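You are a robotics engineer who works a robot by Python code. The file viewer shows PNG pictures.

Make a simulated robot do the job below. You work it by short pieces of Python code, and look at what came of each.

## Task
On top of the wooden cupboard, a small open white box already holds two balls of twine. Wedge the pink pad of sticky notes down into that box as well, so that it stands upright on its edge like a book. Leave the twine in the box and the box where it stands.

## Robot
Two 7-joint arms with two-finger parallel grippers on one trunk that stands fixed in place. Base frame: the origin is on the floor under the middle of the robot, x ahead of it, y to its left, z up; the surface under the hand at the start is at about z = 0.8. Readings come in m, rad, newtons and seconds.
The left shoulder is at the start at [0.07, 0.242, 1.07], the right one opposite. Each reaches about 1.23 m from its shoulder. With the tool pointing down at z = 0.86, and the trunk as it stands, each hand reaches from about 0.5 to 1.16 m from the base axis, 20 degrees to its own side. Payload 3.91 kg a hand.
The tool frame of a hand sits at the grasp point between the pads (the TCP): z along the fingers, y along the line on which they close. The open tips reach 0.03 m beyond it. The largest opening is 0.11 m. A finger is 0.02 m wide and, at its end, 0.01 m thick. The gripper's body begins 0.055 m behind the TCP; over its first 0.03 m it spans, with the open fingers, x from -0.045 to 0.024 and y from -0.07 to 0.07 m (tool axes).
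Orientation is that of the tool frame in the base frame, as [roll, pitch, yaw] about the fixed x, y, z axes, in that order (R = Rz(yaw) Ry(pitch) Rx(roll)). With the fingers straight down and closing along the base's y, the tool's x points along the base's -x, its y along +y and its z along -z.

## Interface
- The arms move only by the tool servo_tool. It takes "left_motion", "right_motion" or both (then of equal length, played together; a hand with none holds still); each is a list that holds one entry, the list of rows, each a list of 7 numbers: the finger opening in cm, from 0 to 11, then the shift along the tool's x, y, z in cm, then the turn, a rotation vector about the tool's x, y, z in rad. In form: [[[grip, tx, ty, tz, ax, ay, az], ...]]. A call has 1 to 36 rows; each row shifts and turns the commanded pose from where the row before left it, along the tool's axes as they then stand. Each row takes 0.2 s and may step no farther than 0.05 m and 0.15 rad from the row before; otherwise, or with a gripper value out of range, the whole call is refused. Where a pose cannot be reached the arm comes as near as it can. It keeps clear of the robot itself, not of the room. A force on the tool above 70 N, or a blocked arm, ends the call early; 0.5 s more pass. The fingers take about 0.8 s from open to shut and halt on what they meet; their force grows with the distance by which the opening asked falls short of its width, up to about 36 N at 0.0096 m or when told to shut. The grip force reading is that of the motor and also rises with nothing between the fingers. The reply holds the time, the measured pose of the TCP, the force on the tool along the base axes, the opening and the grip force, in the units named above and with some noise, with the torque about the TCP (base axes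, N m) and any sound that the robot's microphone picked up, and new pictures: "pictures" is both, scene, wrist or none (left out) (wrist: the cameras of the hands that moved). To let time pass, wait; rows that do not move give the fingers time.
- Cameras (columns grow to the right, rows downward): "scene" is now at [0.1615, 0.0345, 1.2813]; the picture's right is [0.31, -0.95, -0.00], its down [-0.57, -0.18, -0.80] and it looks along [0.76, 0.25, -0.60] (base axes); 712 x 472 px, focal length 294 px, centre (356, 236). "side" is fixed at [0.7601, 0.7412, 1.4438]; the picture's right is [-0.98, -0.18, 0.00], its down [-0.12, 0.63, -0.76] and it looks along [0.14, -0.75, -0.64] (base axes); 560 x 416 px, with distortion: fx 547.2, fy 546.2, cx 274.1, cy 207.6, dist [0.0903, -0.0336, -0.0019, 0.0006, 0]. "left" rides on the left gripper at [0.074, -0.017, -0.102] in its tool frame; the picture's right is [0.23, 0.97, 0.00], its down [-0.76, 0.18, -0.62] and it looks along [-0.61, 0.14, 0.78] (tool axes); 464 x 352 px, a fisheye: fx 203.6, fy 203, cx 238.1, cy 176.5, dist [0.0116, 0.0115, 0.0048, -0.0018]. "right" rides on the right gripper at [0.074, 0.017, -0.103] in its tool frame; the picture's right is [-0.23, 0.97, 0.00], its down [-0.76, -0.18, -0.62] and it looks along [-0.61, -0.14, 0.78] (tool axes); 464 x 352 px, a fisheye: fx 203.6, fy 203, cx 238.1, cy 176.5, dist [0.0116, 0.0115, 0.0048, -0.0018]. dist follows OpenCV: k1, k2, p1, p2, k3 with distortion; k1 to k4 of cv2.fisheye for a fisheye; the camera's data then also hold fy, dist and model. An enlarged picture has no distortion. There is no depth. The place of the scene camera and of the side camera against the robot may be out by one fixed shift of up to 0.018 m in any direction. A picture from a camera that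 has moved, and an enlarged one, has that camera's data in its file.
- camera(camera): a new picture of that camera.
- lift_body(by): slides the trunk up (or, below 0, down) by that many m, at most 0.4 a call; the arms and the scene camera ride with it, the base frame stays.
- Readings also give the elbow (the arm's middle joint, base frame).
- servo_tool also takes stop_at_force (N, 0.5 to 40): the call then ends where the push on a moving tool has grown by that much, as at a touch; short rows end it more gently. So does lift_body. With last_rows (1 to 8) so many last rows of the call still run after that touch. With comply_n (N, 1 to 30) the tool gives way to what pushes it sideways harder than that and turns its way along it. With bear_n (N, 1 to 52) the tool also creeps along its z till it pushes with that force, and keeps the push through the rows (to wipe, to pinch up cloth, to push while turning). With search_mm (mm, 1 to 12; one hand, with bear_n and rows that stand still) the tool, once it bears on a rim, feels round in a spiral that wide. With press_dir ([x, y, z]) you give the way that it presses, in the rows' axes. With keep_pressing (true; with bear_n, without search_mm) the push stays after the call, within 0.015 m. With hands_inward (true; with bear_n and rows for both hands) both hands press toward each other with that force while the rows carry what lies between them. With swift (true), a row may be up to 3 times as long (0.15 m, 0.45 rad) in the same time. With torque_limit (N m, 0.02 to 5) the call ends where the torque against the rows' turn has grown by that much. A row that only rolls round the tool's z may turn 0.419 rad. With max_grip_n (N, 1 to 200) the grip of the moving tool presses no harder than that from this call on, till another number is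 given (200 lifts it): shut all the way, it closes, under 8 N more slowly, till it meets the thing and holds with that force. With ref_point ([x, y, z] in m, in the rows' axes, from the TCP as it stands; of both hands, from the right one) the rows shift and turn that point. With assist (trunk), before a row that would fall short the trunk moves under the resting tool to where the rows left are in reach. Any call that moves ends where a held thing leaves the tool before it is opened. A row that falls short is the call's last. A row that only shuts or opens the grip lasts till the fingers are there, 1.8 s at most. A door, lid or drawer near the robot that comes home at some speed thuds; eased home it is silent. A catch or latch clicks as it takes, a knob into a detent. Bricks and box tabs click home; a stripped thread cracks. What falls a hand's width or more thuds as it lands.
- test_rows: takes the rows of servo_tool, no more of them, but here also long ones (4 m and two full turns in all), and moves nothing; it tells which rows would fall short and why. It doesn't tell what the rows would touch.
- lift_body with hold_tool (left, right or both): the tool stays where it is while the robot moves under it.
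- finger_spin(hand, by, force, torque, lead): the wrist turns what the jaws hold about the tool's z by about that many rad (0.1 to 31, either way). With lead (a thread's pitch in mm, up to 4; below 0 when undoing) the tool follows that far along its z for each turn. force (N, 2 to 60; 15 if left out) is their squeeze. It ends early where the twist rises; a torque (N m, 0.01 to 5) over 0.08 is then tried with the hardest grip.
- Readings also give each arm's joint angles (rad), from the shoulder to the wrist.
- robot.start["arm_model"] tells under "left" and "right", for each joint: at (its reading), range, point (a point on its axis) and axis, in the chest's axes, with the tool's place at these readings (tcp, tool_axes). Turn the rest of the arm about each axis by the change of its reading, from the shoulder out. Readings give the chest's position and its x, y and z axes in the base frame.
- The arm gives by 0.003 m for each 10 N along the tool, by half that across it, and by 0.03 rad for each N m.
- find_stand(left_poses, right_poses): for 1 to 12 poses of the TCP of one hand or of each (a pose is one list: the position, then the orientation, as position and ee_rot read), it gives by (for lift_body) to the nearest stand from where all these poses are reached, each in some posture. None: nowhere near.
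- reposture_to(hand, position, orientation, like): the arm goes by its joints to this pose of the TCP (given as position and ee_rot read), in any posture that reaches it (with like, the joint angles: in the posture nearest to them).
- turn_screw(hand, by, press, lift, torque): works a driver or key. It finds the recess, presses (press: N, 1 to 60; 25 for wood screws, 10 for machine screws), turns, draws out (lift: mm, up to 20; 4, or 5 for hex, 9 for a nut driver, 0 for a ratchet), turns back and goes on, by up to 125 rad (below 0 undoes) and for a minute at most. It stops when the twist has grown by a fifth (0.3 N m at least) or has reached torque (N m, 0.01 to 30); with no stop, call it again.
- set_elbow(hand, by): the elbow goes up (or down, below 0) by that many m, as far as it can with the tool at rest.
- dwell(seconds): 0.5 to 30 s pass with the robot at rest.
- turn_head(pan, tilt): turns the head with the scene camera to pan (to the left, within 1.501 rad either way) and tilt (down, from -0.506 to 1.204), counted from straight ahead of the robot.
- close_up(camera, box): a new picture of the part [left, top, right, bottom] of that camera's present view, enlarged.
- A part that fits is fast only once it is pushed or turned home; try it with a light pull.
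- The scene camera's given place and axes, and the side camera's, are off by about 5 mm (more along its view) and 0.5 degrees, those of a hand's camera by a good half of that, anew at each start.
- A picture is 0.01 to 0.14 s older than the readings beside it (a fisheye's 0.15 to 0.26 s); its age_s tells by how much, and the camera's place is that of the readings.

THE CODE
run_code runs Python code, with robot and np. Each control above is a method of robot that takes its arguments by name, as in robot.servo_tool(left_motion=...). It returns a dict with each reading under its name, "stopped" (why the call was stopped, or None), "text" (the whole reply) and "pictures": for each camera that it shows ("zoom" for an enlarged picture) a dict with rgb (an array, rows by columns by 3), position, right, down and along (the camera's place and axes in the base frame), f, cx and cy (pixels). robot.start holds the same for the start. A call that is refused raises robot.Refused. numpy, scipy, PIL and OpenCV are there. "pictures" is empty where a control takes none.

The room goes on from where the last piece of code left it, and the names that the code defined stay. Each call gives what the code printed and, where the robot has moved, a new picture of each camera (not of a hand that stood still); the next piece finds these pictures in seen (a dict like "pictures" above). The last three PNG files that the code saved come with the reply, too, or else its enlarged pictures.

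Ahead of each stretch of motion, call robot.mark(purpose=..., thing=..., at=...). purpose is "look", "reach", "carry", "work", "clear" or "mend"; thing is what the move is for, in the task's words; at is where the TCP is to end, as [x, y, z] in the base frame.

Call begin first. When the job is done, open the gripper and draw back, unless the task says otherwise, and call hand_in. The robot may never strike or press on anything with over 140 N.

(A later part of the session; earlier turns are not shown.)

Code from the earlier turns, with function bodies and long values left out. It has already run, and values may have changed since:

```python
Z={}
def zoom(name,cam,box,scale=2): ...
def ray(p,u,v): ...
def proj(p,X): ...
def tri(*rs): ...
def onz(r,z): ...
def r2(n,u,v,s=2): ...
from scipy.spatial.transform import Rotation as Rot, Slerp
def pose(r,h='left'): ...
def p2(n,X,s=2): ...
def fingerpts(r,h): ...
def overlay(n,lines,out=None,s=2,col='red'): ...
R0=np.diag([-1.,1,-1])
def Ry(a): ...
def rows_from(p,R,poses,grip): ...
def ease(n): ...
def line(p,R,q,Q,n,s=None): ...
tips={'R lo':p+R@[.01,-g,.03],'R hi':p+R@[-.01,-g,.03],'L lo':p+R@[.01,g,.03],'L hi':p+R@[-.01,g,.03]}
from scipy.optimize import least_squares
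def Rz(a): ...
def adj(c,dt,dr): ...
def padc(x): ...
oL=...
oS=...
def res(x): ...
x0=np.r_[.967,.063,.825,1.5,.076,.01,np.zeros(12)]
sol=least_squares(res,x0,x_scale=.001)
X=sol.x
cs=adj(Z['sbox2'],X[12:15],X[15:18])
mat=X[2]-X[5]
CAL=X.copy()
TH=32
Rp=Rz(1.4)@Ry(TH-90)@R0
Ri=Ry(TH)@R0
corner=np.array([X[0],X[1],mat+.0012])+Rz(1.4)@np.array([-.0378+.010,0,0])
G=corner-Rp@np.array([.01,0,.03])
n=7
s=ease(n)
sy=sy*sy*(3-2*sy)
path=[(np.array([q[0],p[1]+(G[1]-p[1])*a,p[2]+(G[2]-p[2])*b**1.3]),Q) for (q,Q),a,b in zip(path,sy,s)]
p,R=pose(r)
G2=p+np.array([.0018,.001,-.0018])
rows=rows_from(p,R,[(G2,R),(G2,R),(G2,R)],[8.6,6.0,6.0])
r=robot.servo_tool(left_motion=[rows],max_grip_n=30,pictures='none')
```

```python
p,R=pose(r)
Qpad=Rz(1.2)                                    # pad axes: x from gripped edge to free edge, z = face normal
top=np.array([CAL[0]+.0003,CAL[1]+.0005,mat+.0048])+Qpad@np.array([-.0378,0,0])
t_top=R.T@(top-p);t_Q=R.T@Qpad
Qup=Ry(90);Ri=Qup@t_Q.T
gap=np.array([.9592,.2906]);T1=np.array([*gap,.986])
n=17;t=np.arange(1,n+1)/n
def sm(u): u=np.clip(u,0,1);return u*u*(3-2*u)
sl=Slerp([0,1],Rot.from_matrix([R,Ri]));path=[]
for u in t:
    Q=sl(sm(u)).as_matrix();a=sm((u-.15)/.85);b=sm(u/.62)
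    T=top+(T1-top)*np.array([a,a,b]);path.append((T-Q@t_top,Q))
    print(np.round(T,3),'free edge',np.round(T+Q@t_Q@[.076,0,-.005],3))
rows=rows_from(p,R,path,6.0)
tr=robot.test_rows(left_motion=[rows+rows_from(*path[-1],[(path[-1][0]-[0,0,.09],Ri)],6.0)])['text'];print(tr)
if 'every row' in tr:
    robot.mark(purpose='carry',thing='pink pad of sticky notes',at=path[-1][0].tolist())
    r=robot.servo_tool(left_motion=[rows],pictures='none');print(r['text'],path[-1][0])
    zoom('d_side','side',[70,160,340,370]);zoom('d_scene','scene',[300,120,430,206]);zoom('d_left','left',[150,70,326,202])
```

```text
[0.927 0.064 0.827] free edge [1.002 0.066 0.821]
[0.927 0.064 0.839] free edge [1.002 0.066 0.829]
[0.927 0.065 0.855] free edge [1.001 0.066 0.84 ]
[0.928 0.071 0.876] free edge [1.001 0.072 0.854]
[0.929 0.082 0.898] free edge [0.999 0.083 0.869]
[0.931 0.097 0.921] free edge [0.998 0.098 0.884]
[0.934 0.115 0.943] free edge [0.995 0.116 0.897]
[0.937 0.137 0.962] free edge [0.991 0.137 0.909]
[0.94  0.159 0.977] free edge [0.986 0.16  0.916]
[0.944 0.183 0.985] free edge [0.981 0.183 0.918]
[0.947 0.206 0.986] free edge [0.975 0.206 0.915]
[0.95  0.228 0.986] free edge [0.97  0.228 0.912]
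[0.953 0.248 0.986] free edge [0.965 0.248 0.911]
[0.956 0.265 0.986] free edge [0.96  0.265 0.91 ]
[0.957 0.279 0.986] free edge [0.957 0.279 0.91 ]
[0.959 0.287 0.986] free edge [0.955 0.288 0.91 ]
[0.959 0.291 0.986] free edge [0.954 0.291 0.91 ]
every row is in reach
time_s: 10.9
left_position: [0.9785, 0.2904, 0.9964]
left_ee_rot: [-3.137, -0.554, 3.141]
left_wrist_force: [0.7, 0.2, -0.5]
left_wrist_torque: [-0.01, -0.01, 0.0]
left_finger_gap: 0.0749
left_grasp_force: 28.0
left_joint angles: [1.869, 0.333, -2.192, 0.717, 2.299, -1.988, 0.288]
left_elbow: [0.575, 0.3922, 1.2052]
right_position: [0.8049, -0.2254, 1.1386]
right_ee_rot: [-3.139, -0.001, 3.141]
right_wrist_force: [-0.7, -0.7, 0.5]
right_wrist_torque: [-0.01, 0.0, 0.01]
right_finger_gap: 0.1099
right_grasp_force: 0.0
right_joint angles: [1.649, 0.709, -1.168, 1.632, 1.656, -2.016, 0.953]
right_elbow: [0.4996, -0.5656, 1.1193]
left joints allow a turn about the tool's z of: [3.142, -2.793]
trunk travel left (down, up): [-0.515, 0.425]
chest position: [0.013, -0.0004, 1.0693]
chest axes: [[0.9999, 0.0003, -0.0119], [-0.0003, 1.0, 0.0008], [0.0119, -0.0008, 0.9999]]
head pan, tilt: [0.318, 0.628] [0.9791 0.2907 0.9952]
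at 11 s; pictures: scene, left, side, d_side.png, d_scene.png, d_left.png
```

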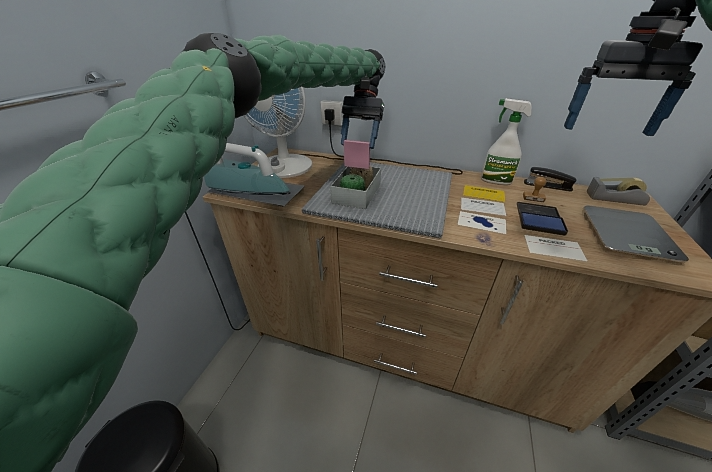

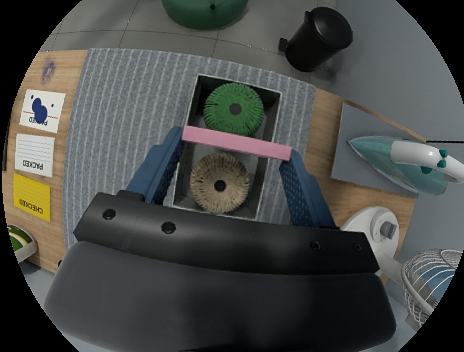

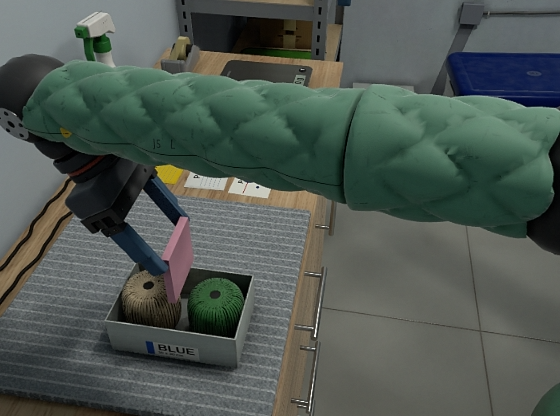

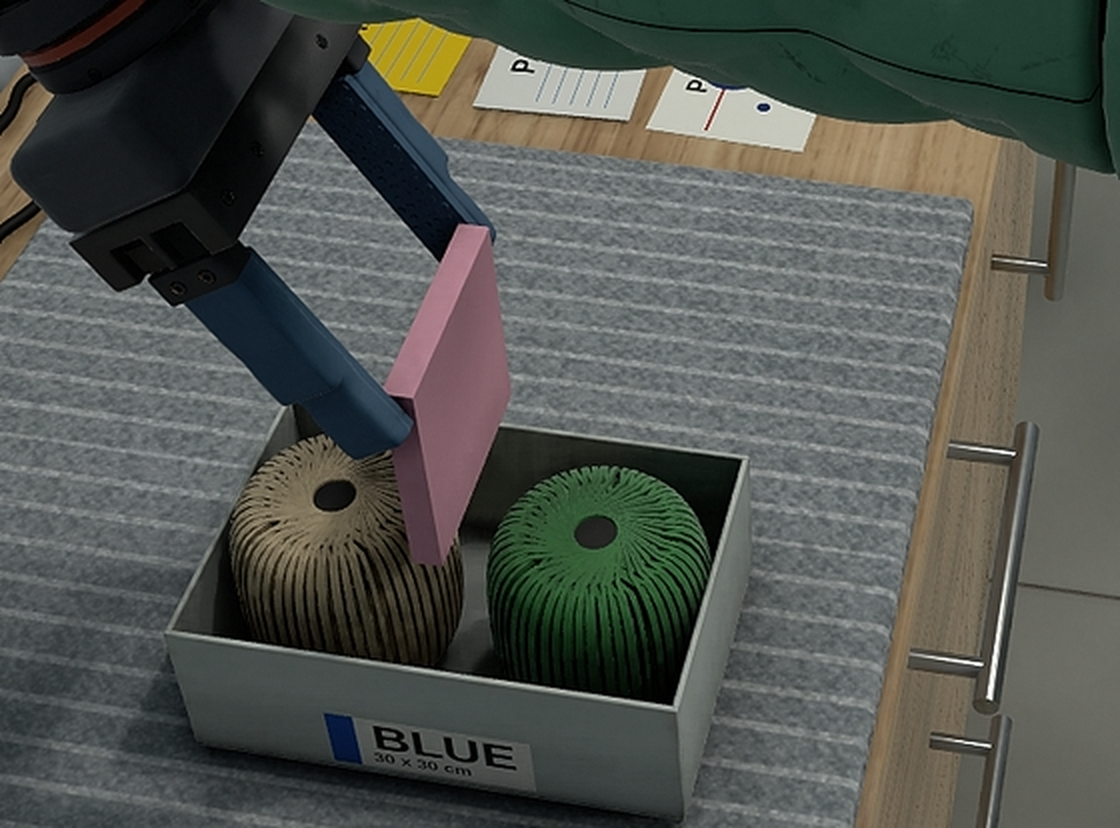

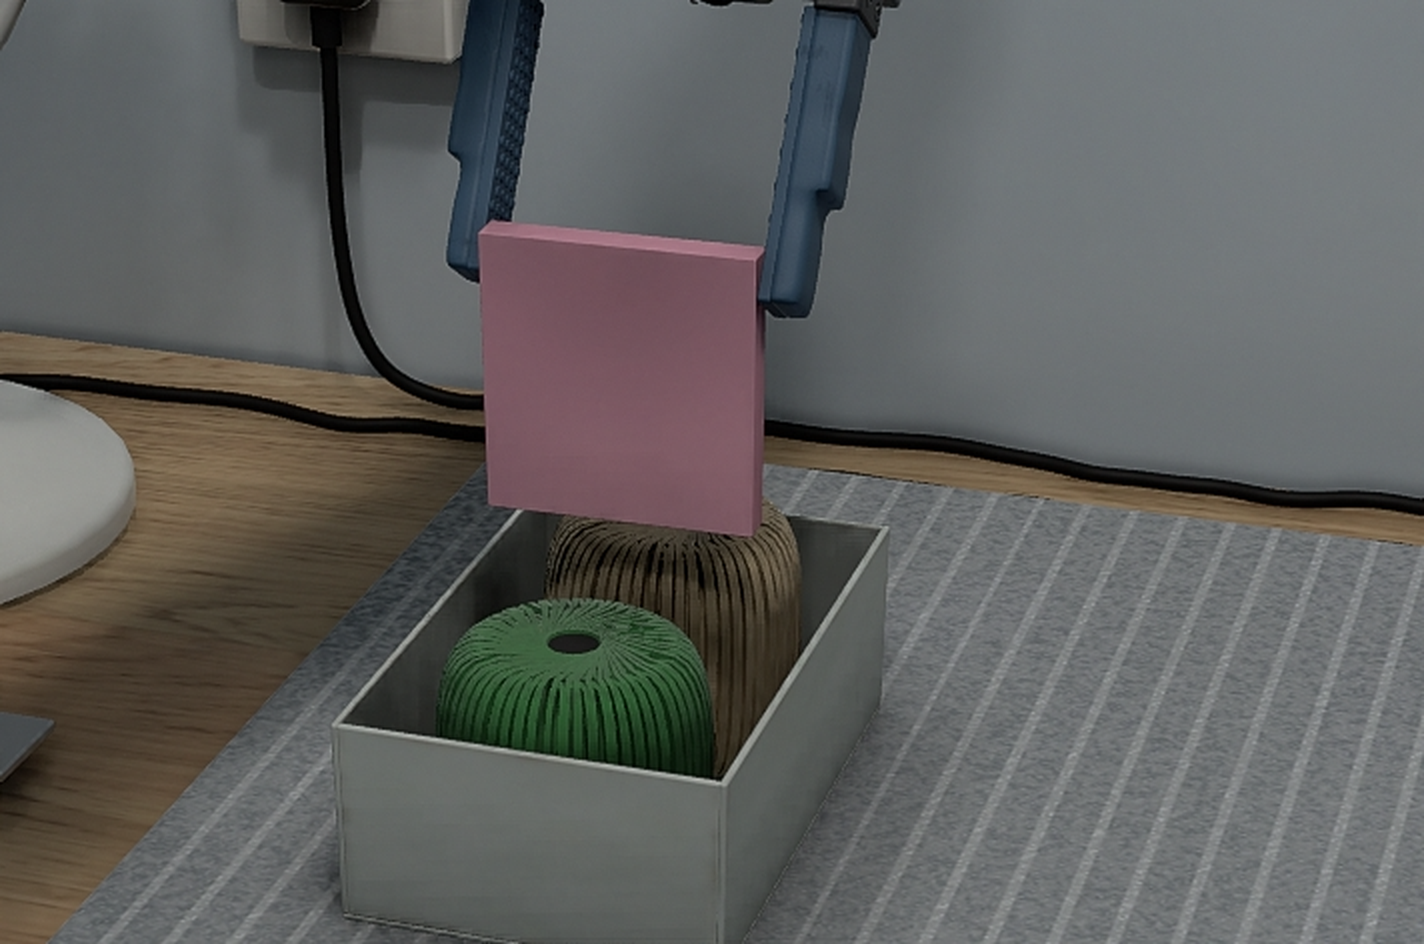

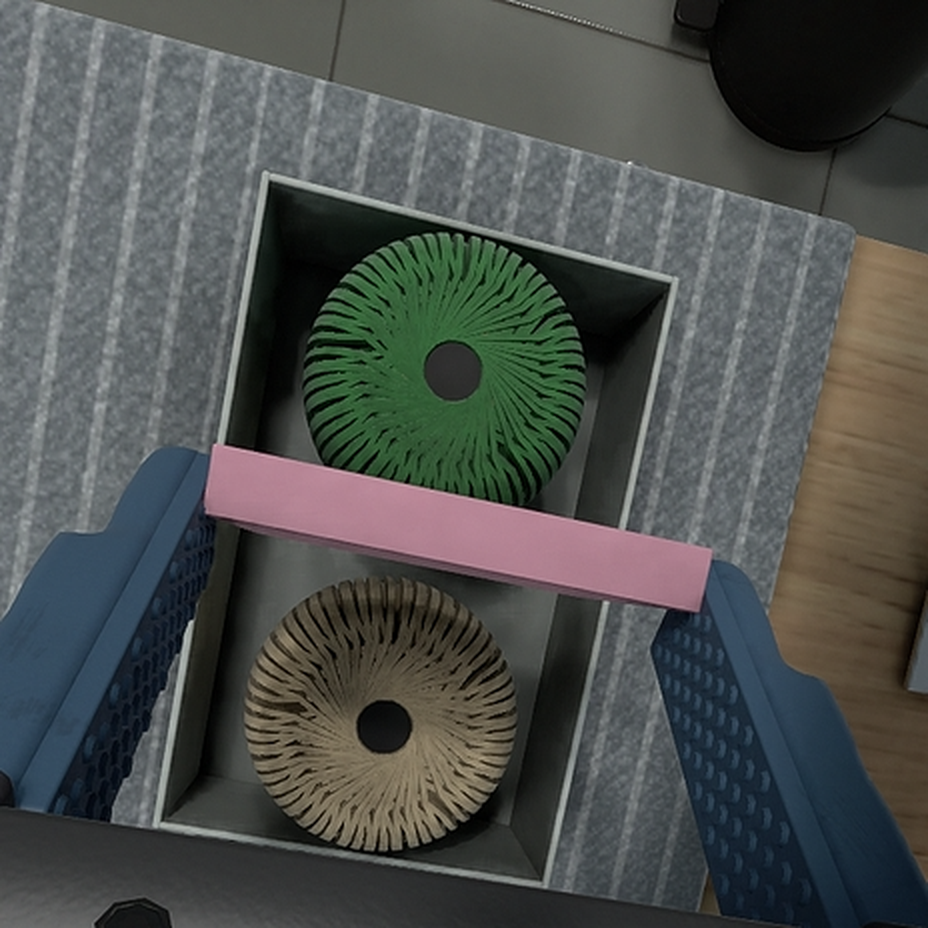

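```python
p,R=pose(r)
cl=adj(Z['d_left'],R@CAL[6:9],R@CAL[9:12]);cs=adj(Z['d_side'],CAL[12:15],CAL[15:18])
h=lambda uv:(uv[0]/2-.25,uv[1]/2-.25)
print('side+scene')
for k,a,b in[('TL',(411,399),(479,233)),('TR',(489,227),(757,261)),('BL',(441,565),(489,504)),('BR',(512,394),(753,535)),('green',(596,532),(574,643)),('NL',(678,712),(332,724)),('NR',(750,456),(724,785)),('FR',None,None)]:
    if a: print(k,*tri(r2('d_side',*a),r2('d_scene',*b)))
print('side+hand')
for k,a,b in[('TL',(411,399),(712,548)),('TR',(489,227),(213,444)),('TLfar',(383,396),(699,612)),('TRfar',(459,224),(204,515)),('green',(596,532),(453,370)),('beige',(335,495),(384,726)),('NL',(678,712),(677,277)),('NR',(750,456),(263,171)),('FL',(165,633),(548,888))]:
    print(k,*tri(ray(cs,*h(a)),ray(cl,*h(b))))
print('cam',cl['position'])
print('pad bottom far edge',onz(ray(cl,*h((240,529))),.911),onz(ray(cl,*h((590,599))),.911))
print('beige near side',onz(ray(cl,*h((408,579))),.865),'green near side',onz(ray(cl,*h((474,236))),.875))
print('expected top',p+R@t_top,'bottom',p+R@(t_top+t_Q@[.076,0,0]))
```

```text
side+scene
TL [0.9574 0.3311 0.9937] [np.float64(0.0007748082716142773), np.float64(0.0007748082716145239)]
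TR [0.9575 0.2548 0.9942] [np.float64(0.0007333248234685457), np.float64(0.0007333248234682689)]
BL [0.9575 0.3301 0.9184] [np.float64(0.0012766070028359326), np.float64(0.0012766070028359766)]
BR [0.9576 0.2543 0.9189] [np.float64(0.0006687305487580392), np.float64(0.0006687305487581123)]
green [0.9192 0.2925 0.8993] [np.float64(0.001143847876930452), np.float64(0.0011438478769305938)]
NL [0.8792 0.3473 0.8858] [np.float64(0.0009540642215635249), np.float64(0.0009540642215637252)]
NR [0.8794 0.2381 0.8855] [np.float64(0.0012390636323775161), np.float64(0.001239063632377559)]
side+hand
TL [0.9521 0.3292 0.9863] [np.float64(0.00012864264136940742), np.float64(0.00012864264136905776)]
TR [0.952  0.2563 0.9886] [np.float64(0.001070000994362096), np.float64(0.0010700009943621182)]
TLfar [0.9612 0.3293 0.986 ] [np.float64(0.000701671455174289), np.float64(0.000701671455174781)]
TRfar [0.9615 0.2568 0.989 ] [np.float64(0.0010363610233370458), np.float64(0.0010363610233373188)]
green [0.9144 0.2924 0.8941] [np.float64(0.0004296351060098177), np.float64(0.00042963510600997683)]
beige [1.0022 0.2925 0.8951] [np.float64(0.0005078884466132305), np.float64(0.0005078884466131514)]
NL [0.8752 0.3456 0.8788] [np.float64(0.00046834743893164855), np.float64(0.00046834743893178266)]
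NR [0.8753 0.239  0.8801] [np.float64(0.0010804095490856236), np.float64(0.0010804095490856136)]
FL [1.0413 0.3459 0.8807] [np.float64(0.000915458224479765), np.float64(0.0009154582244792427)]
cam [0.9657 0.2786 1.1173]
pad bottom far edge [0.9618 0.2524 0.911 ] [0.9616 0.3325 0.911 ]
beige near side [0.9652 0.2931 0.865 ] green near side [0.8769 0.2927 0.875 ]
expected top [0.9586 0.2902 0.9871] bottom [0.959  0.29   0.9111]
at 11 s; pictures: none, as the robot has not moved
```

```python
p,R=pose(r);pH=p.copy()
dz=np.r_[np.arange(1,18)*.005,.088,.090,.092,.094]
path=[(p+np.array([.0018*min(1,d/.015),0,-d]),R) for d in dz]
robot.mark(purpose='carry',thing='pink pad of sticky notes',at=(p+[.0018,0,-.091]).tolist())
r=robot.servo_tool(left_motion=[rows_from(p,R,path,6.0)],stop_at_force=5,pictures='none');print(r['text'],pose(r)[0]-pH)
zoom('e_side','side',[90,230,280,372]);zoom('e_scene','scene',[300,135,420,215]);zoom('e_left','left',[120,50,360,230])
```

```text
time_s: 15.6
left_position: [0.9785, 0.2897, 0.9063]
left_ee_rot: [3.14, -0.56, -3.139]
left_wrist_force: [0.0, -1.5, 1.0]
left_wrist_torque: [0.01, -0.04, -0.01]
left_finger_gap: 0.0749
left_grasp_force: 28.1
left_joint angles: [1.789, 0.332, -2.217, 0.73, 2.292, -1.895, 0.281]
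left_elbow: [0.5821, 0.3894, 1.1634]
right_position: [0.8051, -0.2253, 1.1384]
right_ee_rot: [-3.139, -0.001, 3.141]
right_wrist_force: [0.3, -0.2, 0.0]
right_wrist_torque: [-0.01, 0.0, 0.02]
right_finger_gap: 0.1099
right_grasp_force: 0.0
right_joint angles: [1.649, 0.707, -1.168, 1.63, 1.656, -2.016, 0.953]
right_elbow: [0.5016, -0.5701, 1.1199]
left joints allow a turn about the tool's z of: [3.316, -2.793]
trunk travel left (down, up): [-0.515, 0.425]
chest position: [0.013, -0.0004, 1.069]
chest axes: [[0.9999, 0.0, -0.0119], [0.0, 1.0, 0.0008], [0.0119, -0.0008, 0.9999]]
head pan, tilt: [0.318, 0.628]
stopped in row 21 (left hand): the force on the tool changed by as much as was asked; the commanded pose now lies on the row's line, as far along as the tool got [ 0.     -0.0007 -0.0901]
at 16 s; pictures: scene, left, side, e_side.png, e_scene.png, e_left.png
```

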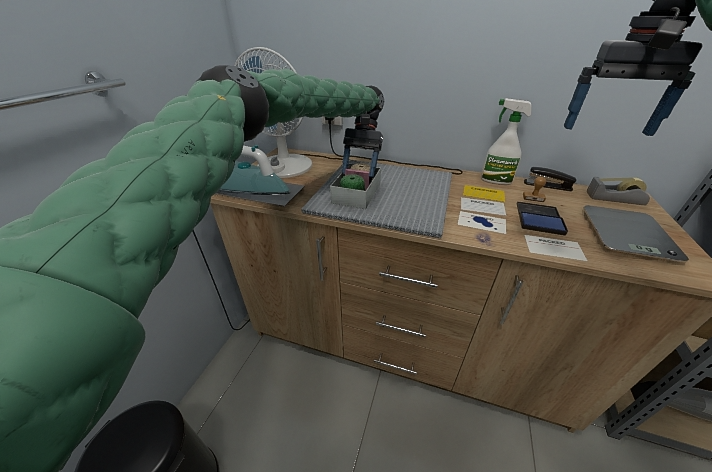

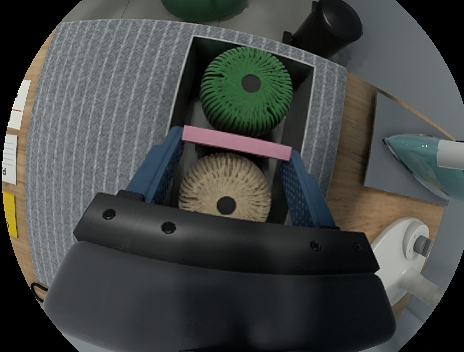

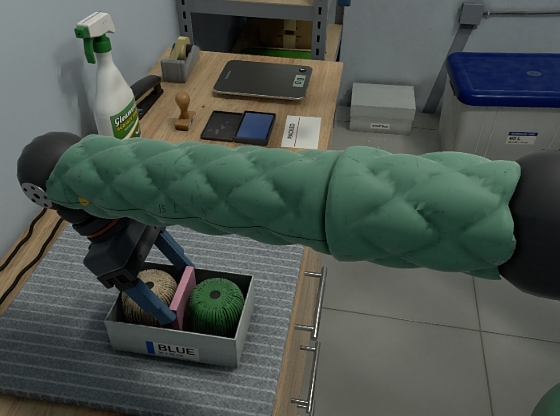

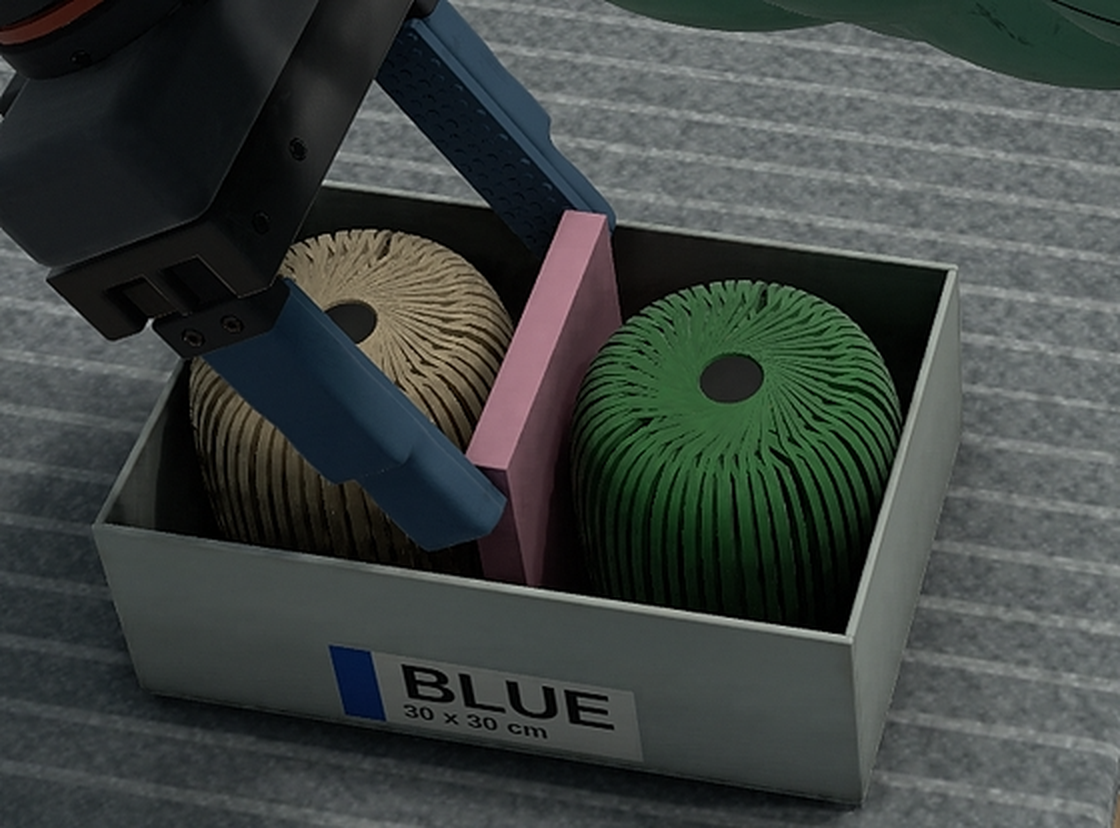

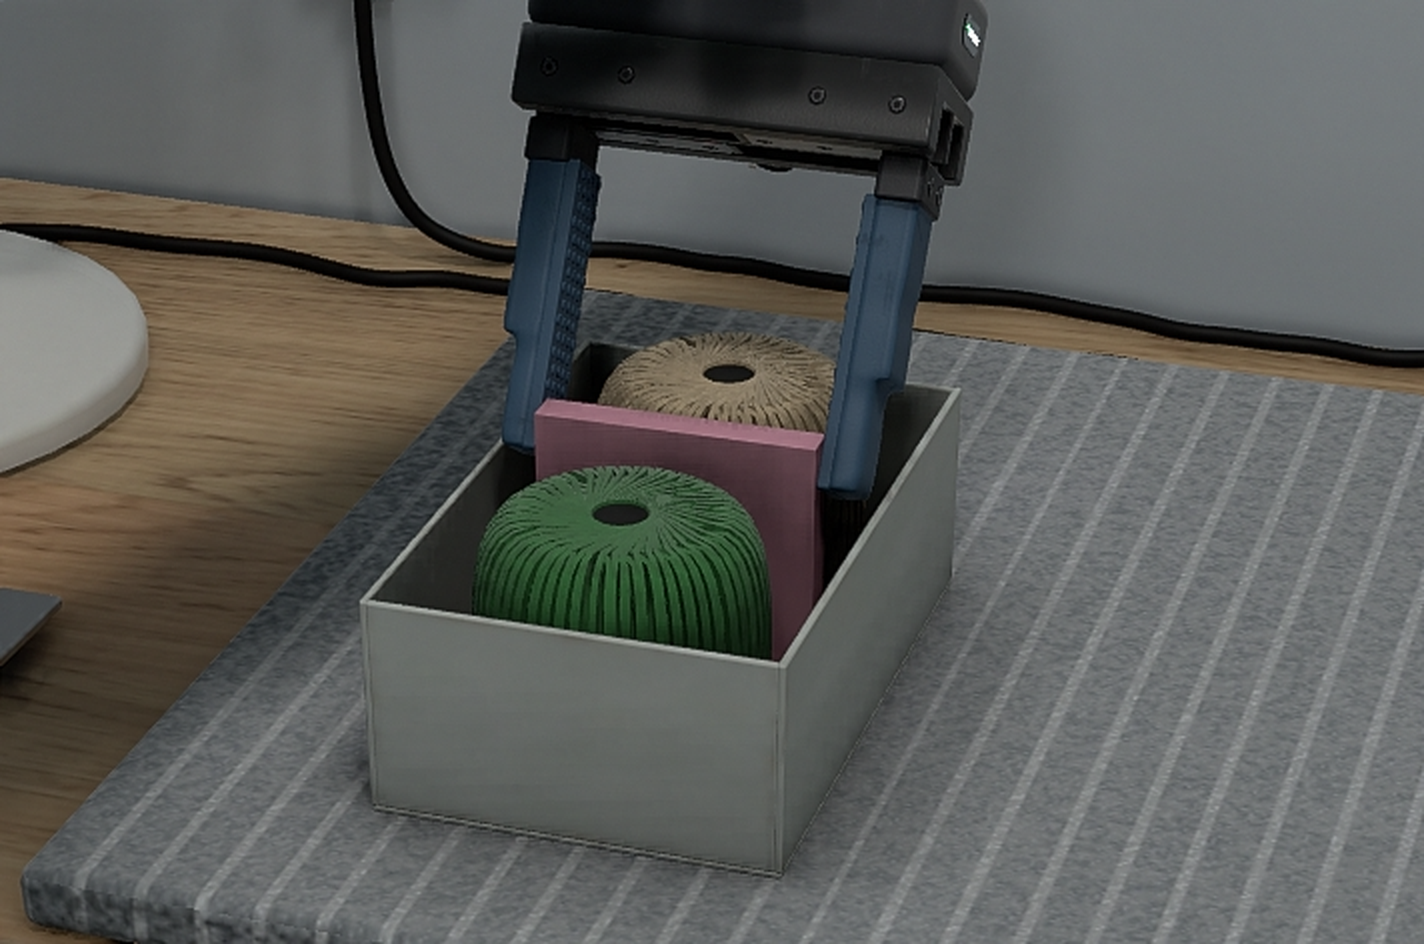

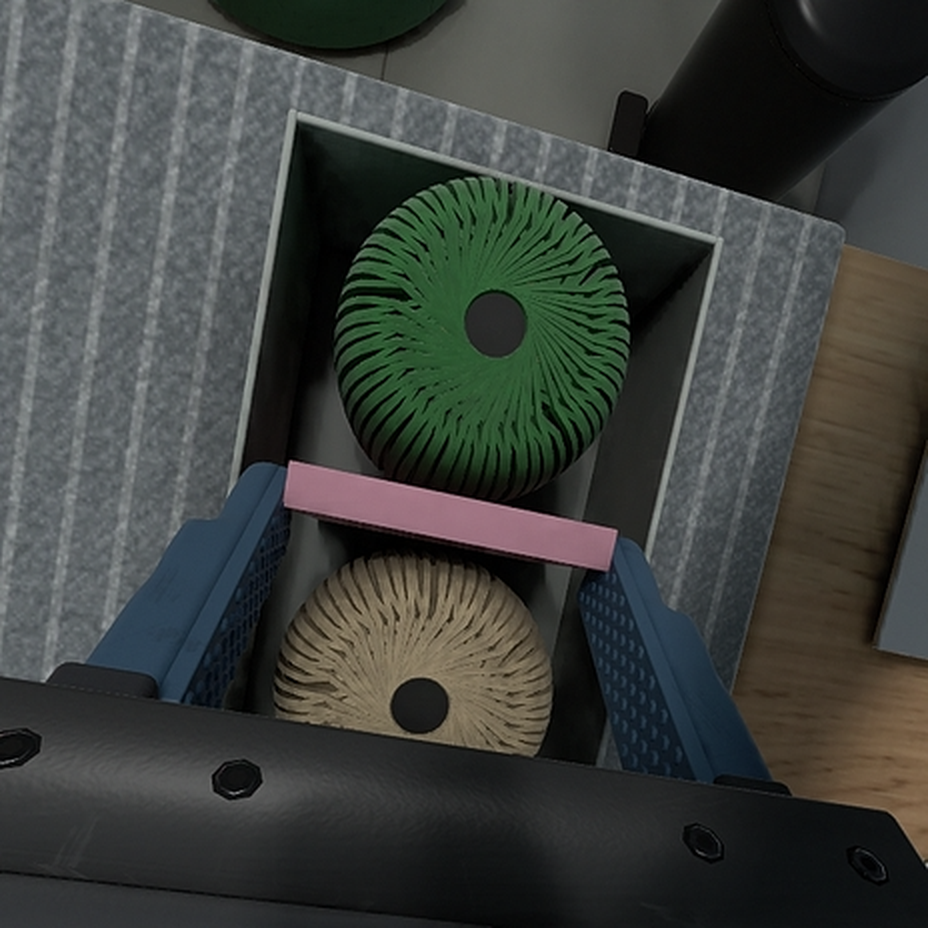

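```python
print('pad top',tri(r2('e_side',507,469),r2('e_scene',535,415))[0],tri(r2('e_side',607,215),r2('e_scene',816,449))[0])
p,R=pose(r)
E=p+np.array([-.06,0,.15]);RE=Ry(12)@R0
p1=p+[0,0,.025]
path=[(p,R),(p,R),(p+[0,0,.008],R),(p1,R)]+line(p1,R,E,RE,5,s=[.2,.45,.7,.9,1])
robot.mark(purpose='clear',thing='pink pad of sticky notes',at=E.tolist())
r=robot.servo_tool(left_motion=[rows_from(p,R,path,[8.2,8.2,8.2,9,10,11,11,11,11])],pictures='none');print(r['text'])
zoom('f_side','side',[100,250,260,370]);zoom('f_scene','scene',[320,150,450,236]);zoom('f_left','left',[150,70,326,230])
```

```text
pad top [0.9585 0.3295 0.9037] [0.9592 0.2538 0.9042]
time_s: 19.0
left_position: [0.9171, 0.2916, 1.0565]
left_ee_rot: [-3.138, -0.209, 3.136]
left_wrist_force: [0.6, -0.9, 0.1]
left_wrist_torque: [0.02, -0.02, -0.01]
left_finger_gap: 0.1098
left_grasp_force: 0.1
left_joint angles: [2.105, 0.555, -2.189, 1.229, 2.197, -1.627, 0.492]
left_elbow: [0.4906, 0.5012, 1.2928]
right_position: [0.8045, -0.2227, 1.1397]
right_ee_rot: [-3.139, -0.001, 3.141]
right_wrist_force: [0.0, -0.5, -0.5]
right_wrist_torque: [-0.03, 0.03, -0.01]
right_finger_gap: 0.1099
right_grasp_force: 0.1
right_joint angles: [1.649, 0.707, -1.168, 1.63, 1.656, -2.016, 0.951]
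right_elbow: [0.5016, -0.5701, 1.1199]
left joints allow a turn about the tool's z of: [3.491, -2.618]
trunk travel left (down, up): [-0.515, 0.425]
chest position: [0.0115, 0.0001, 1.0699]
chest axes: [[0.9999, 0.0, -0.0112], [0.0, 1.0, 0.0001], [0.0112, -0.0001, 0.9999]]
head pan, tilt: [0.318, 0.628]
at 19 s; pictures: scene, left, side, f_side.png, f_scene.png, f_left.png
```

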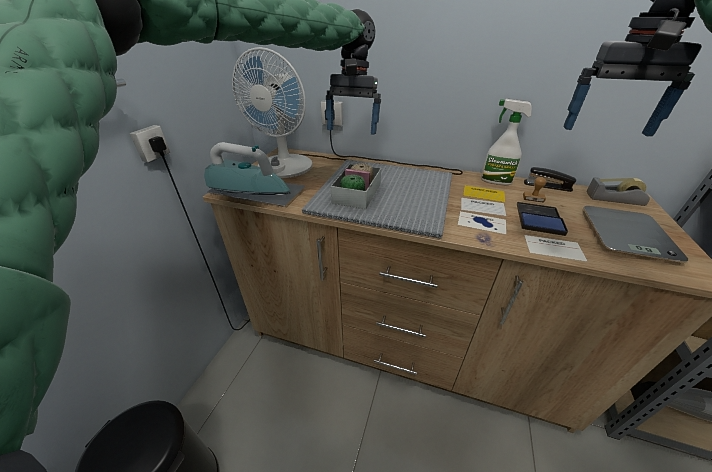

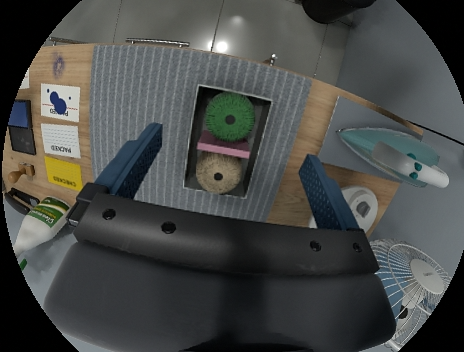

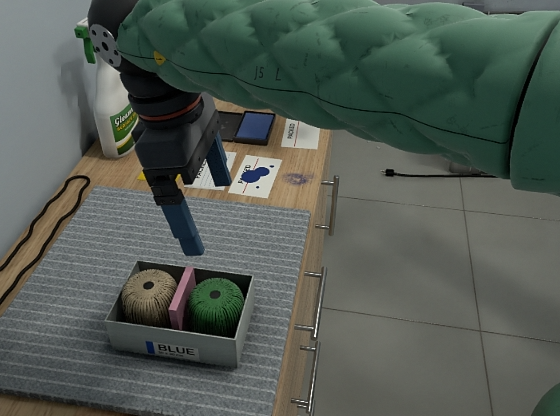

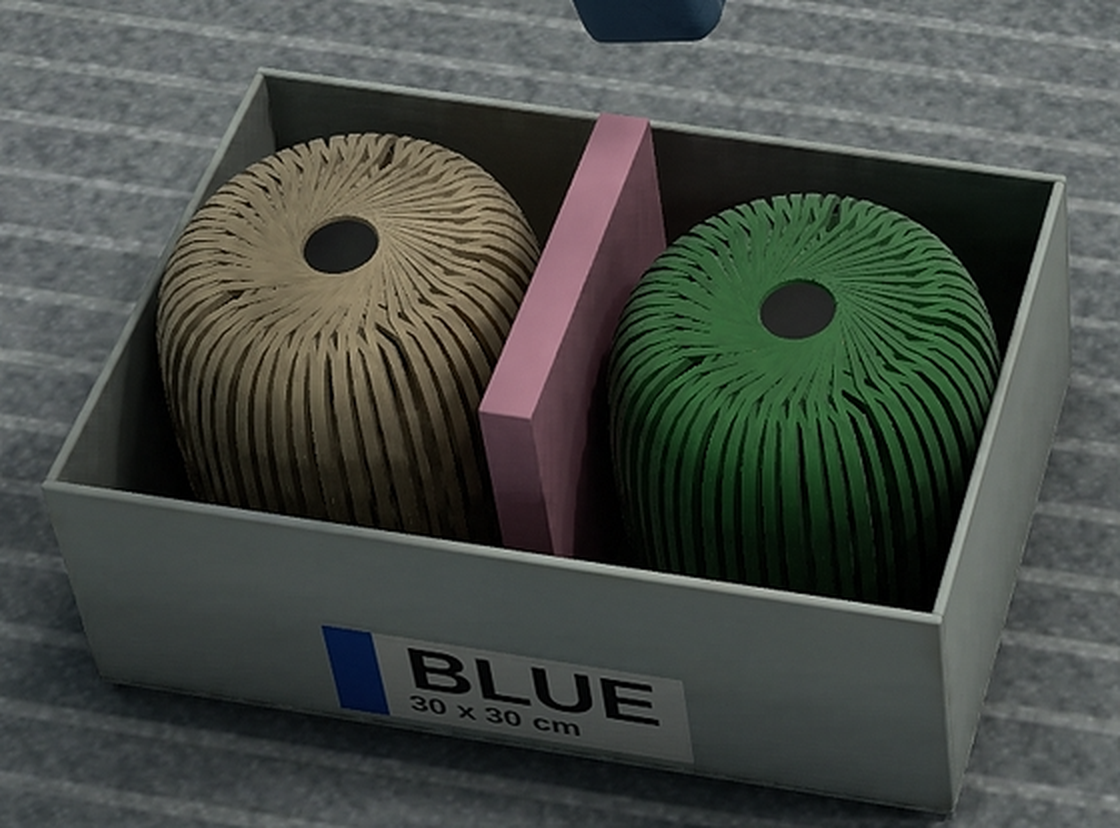

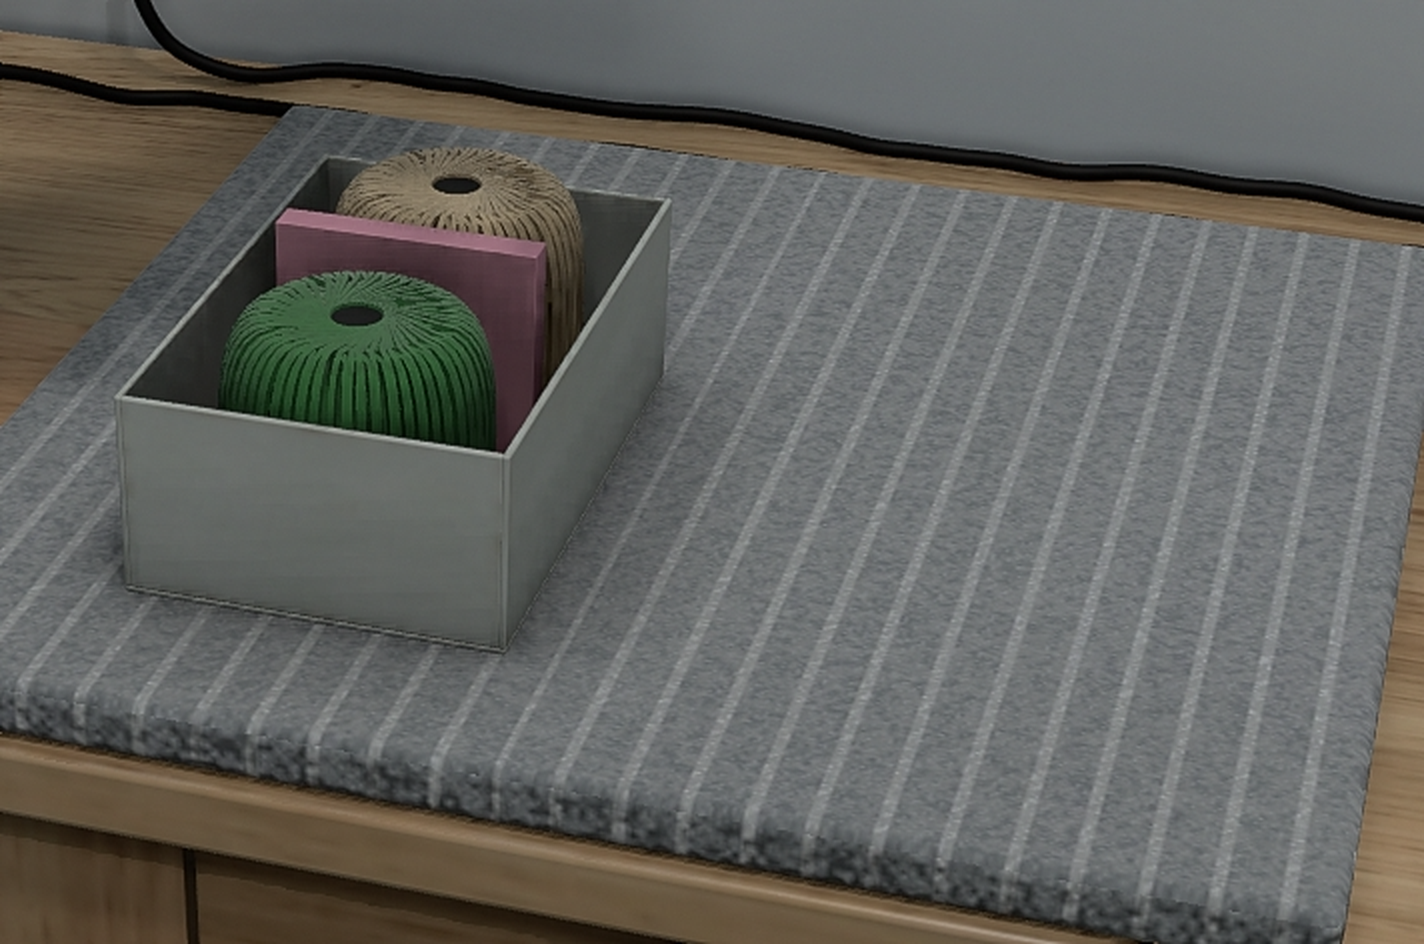

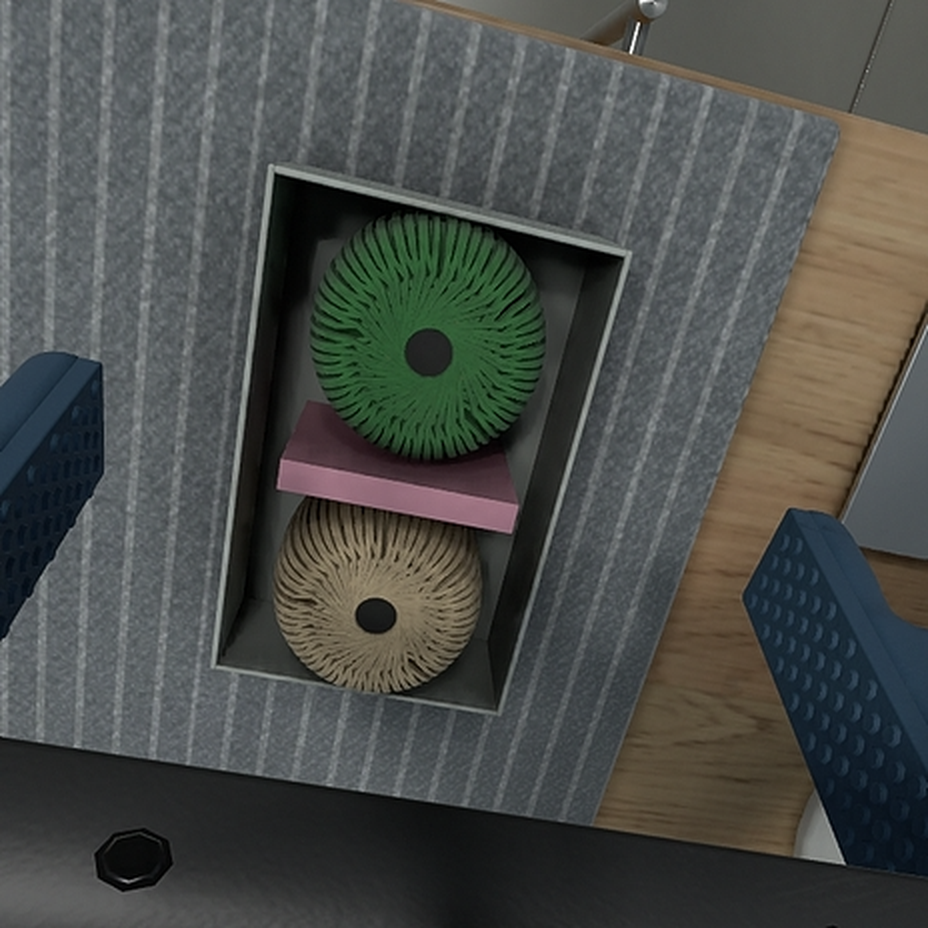

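Request:
hand_in()

```text
Handed in.
```

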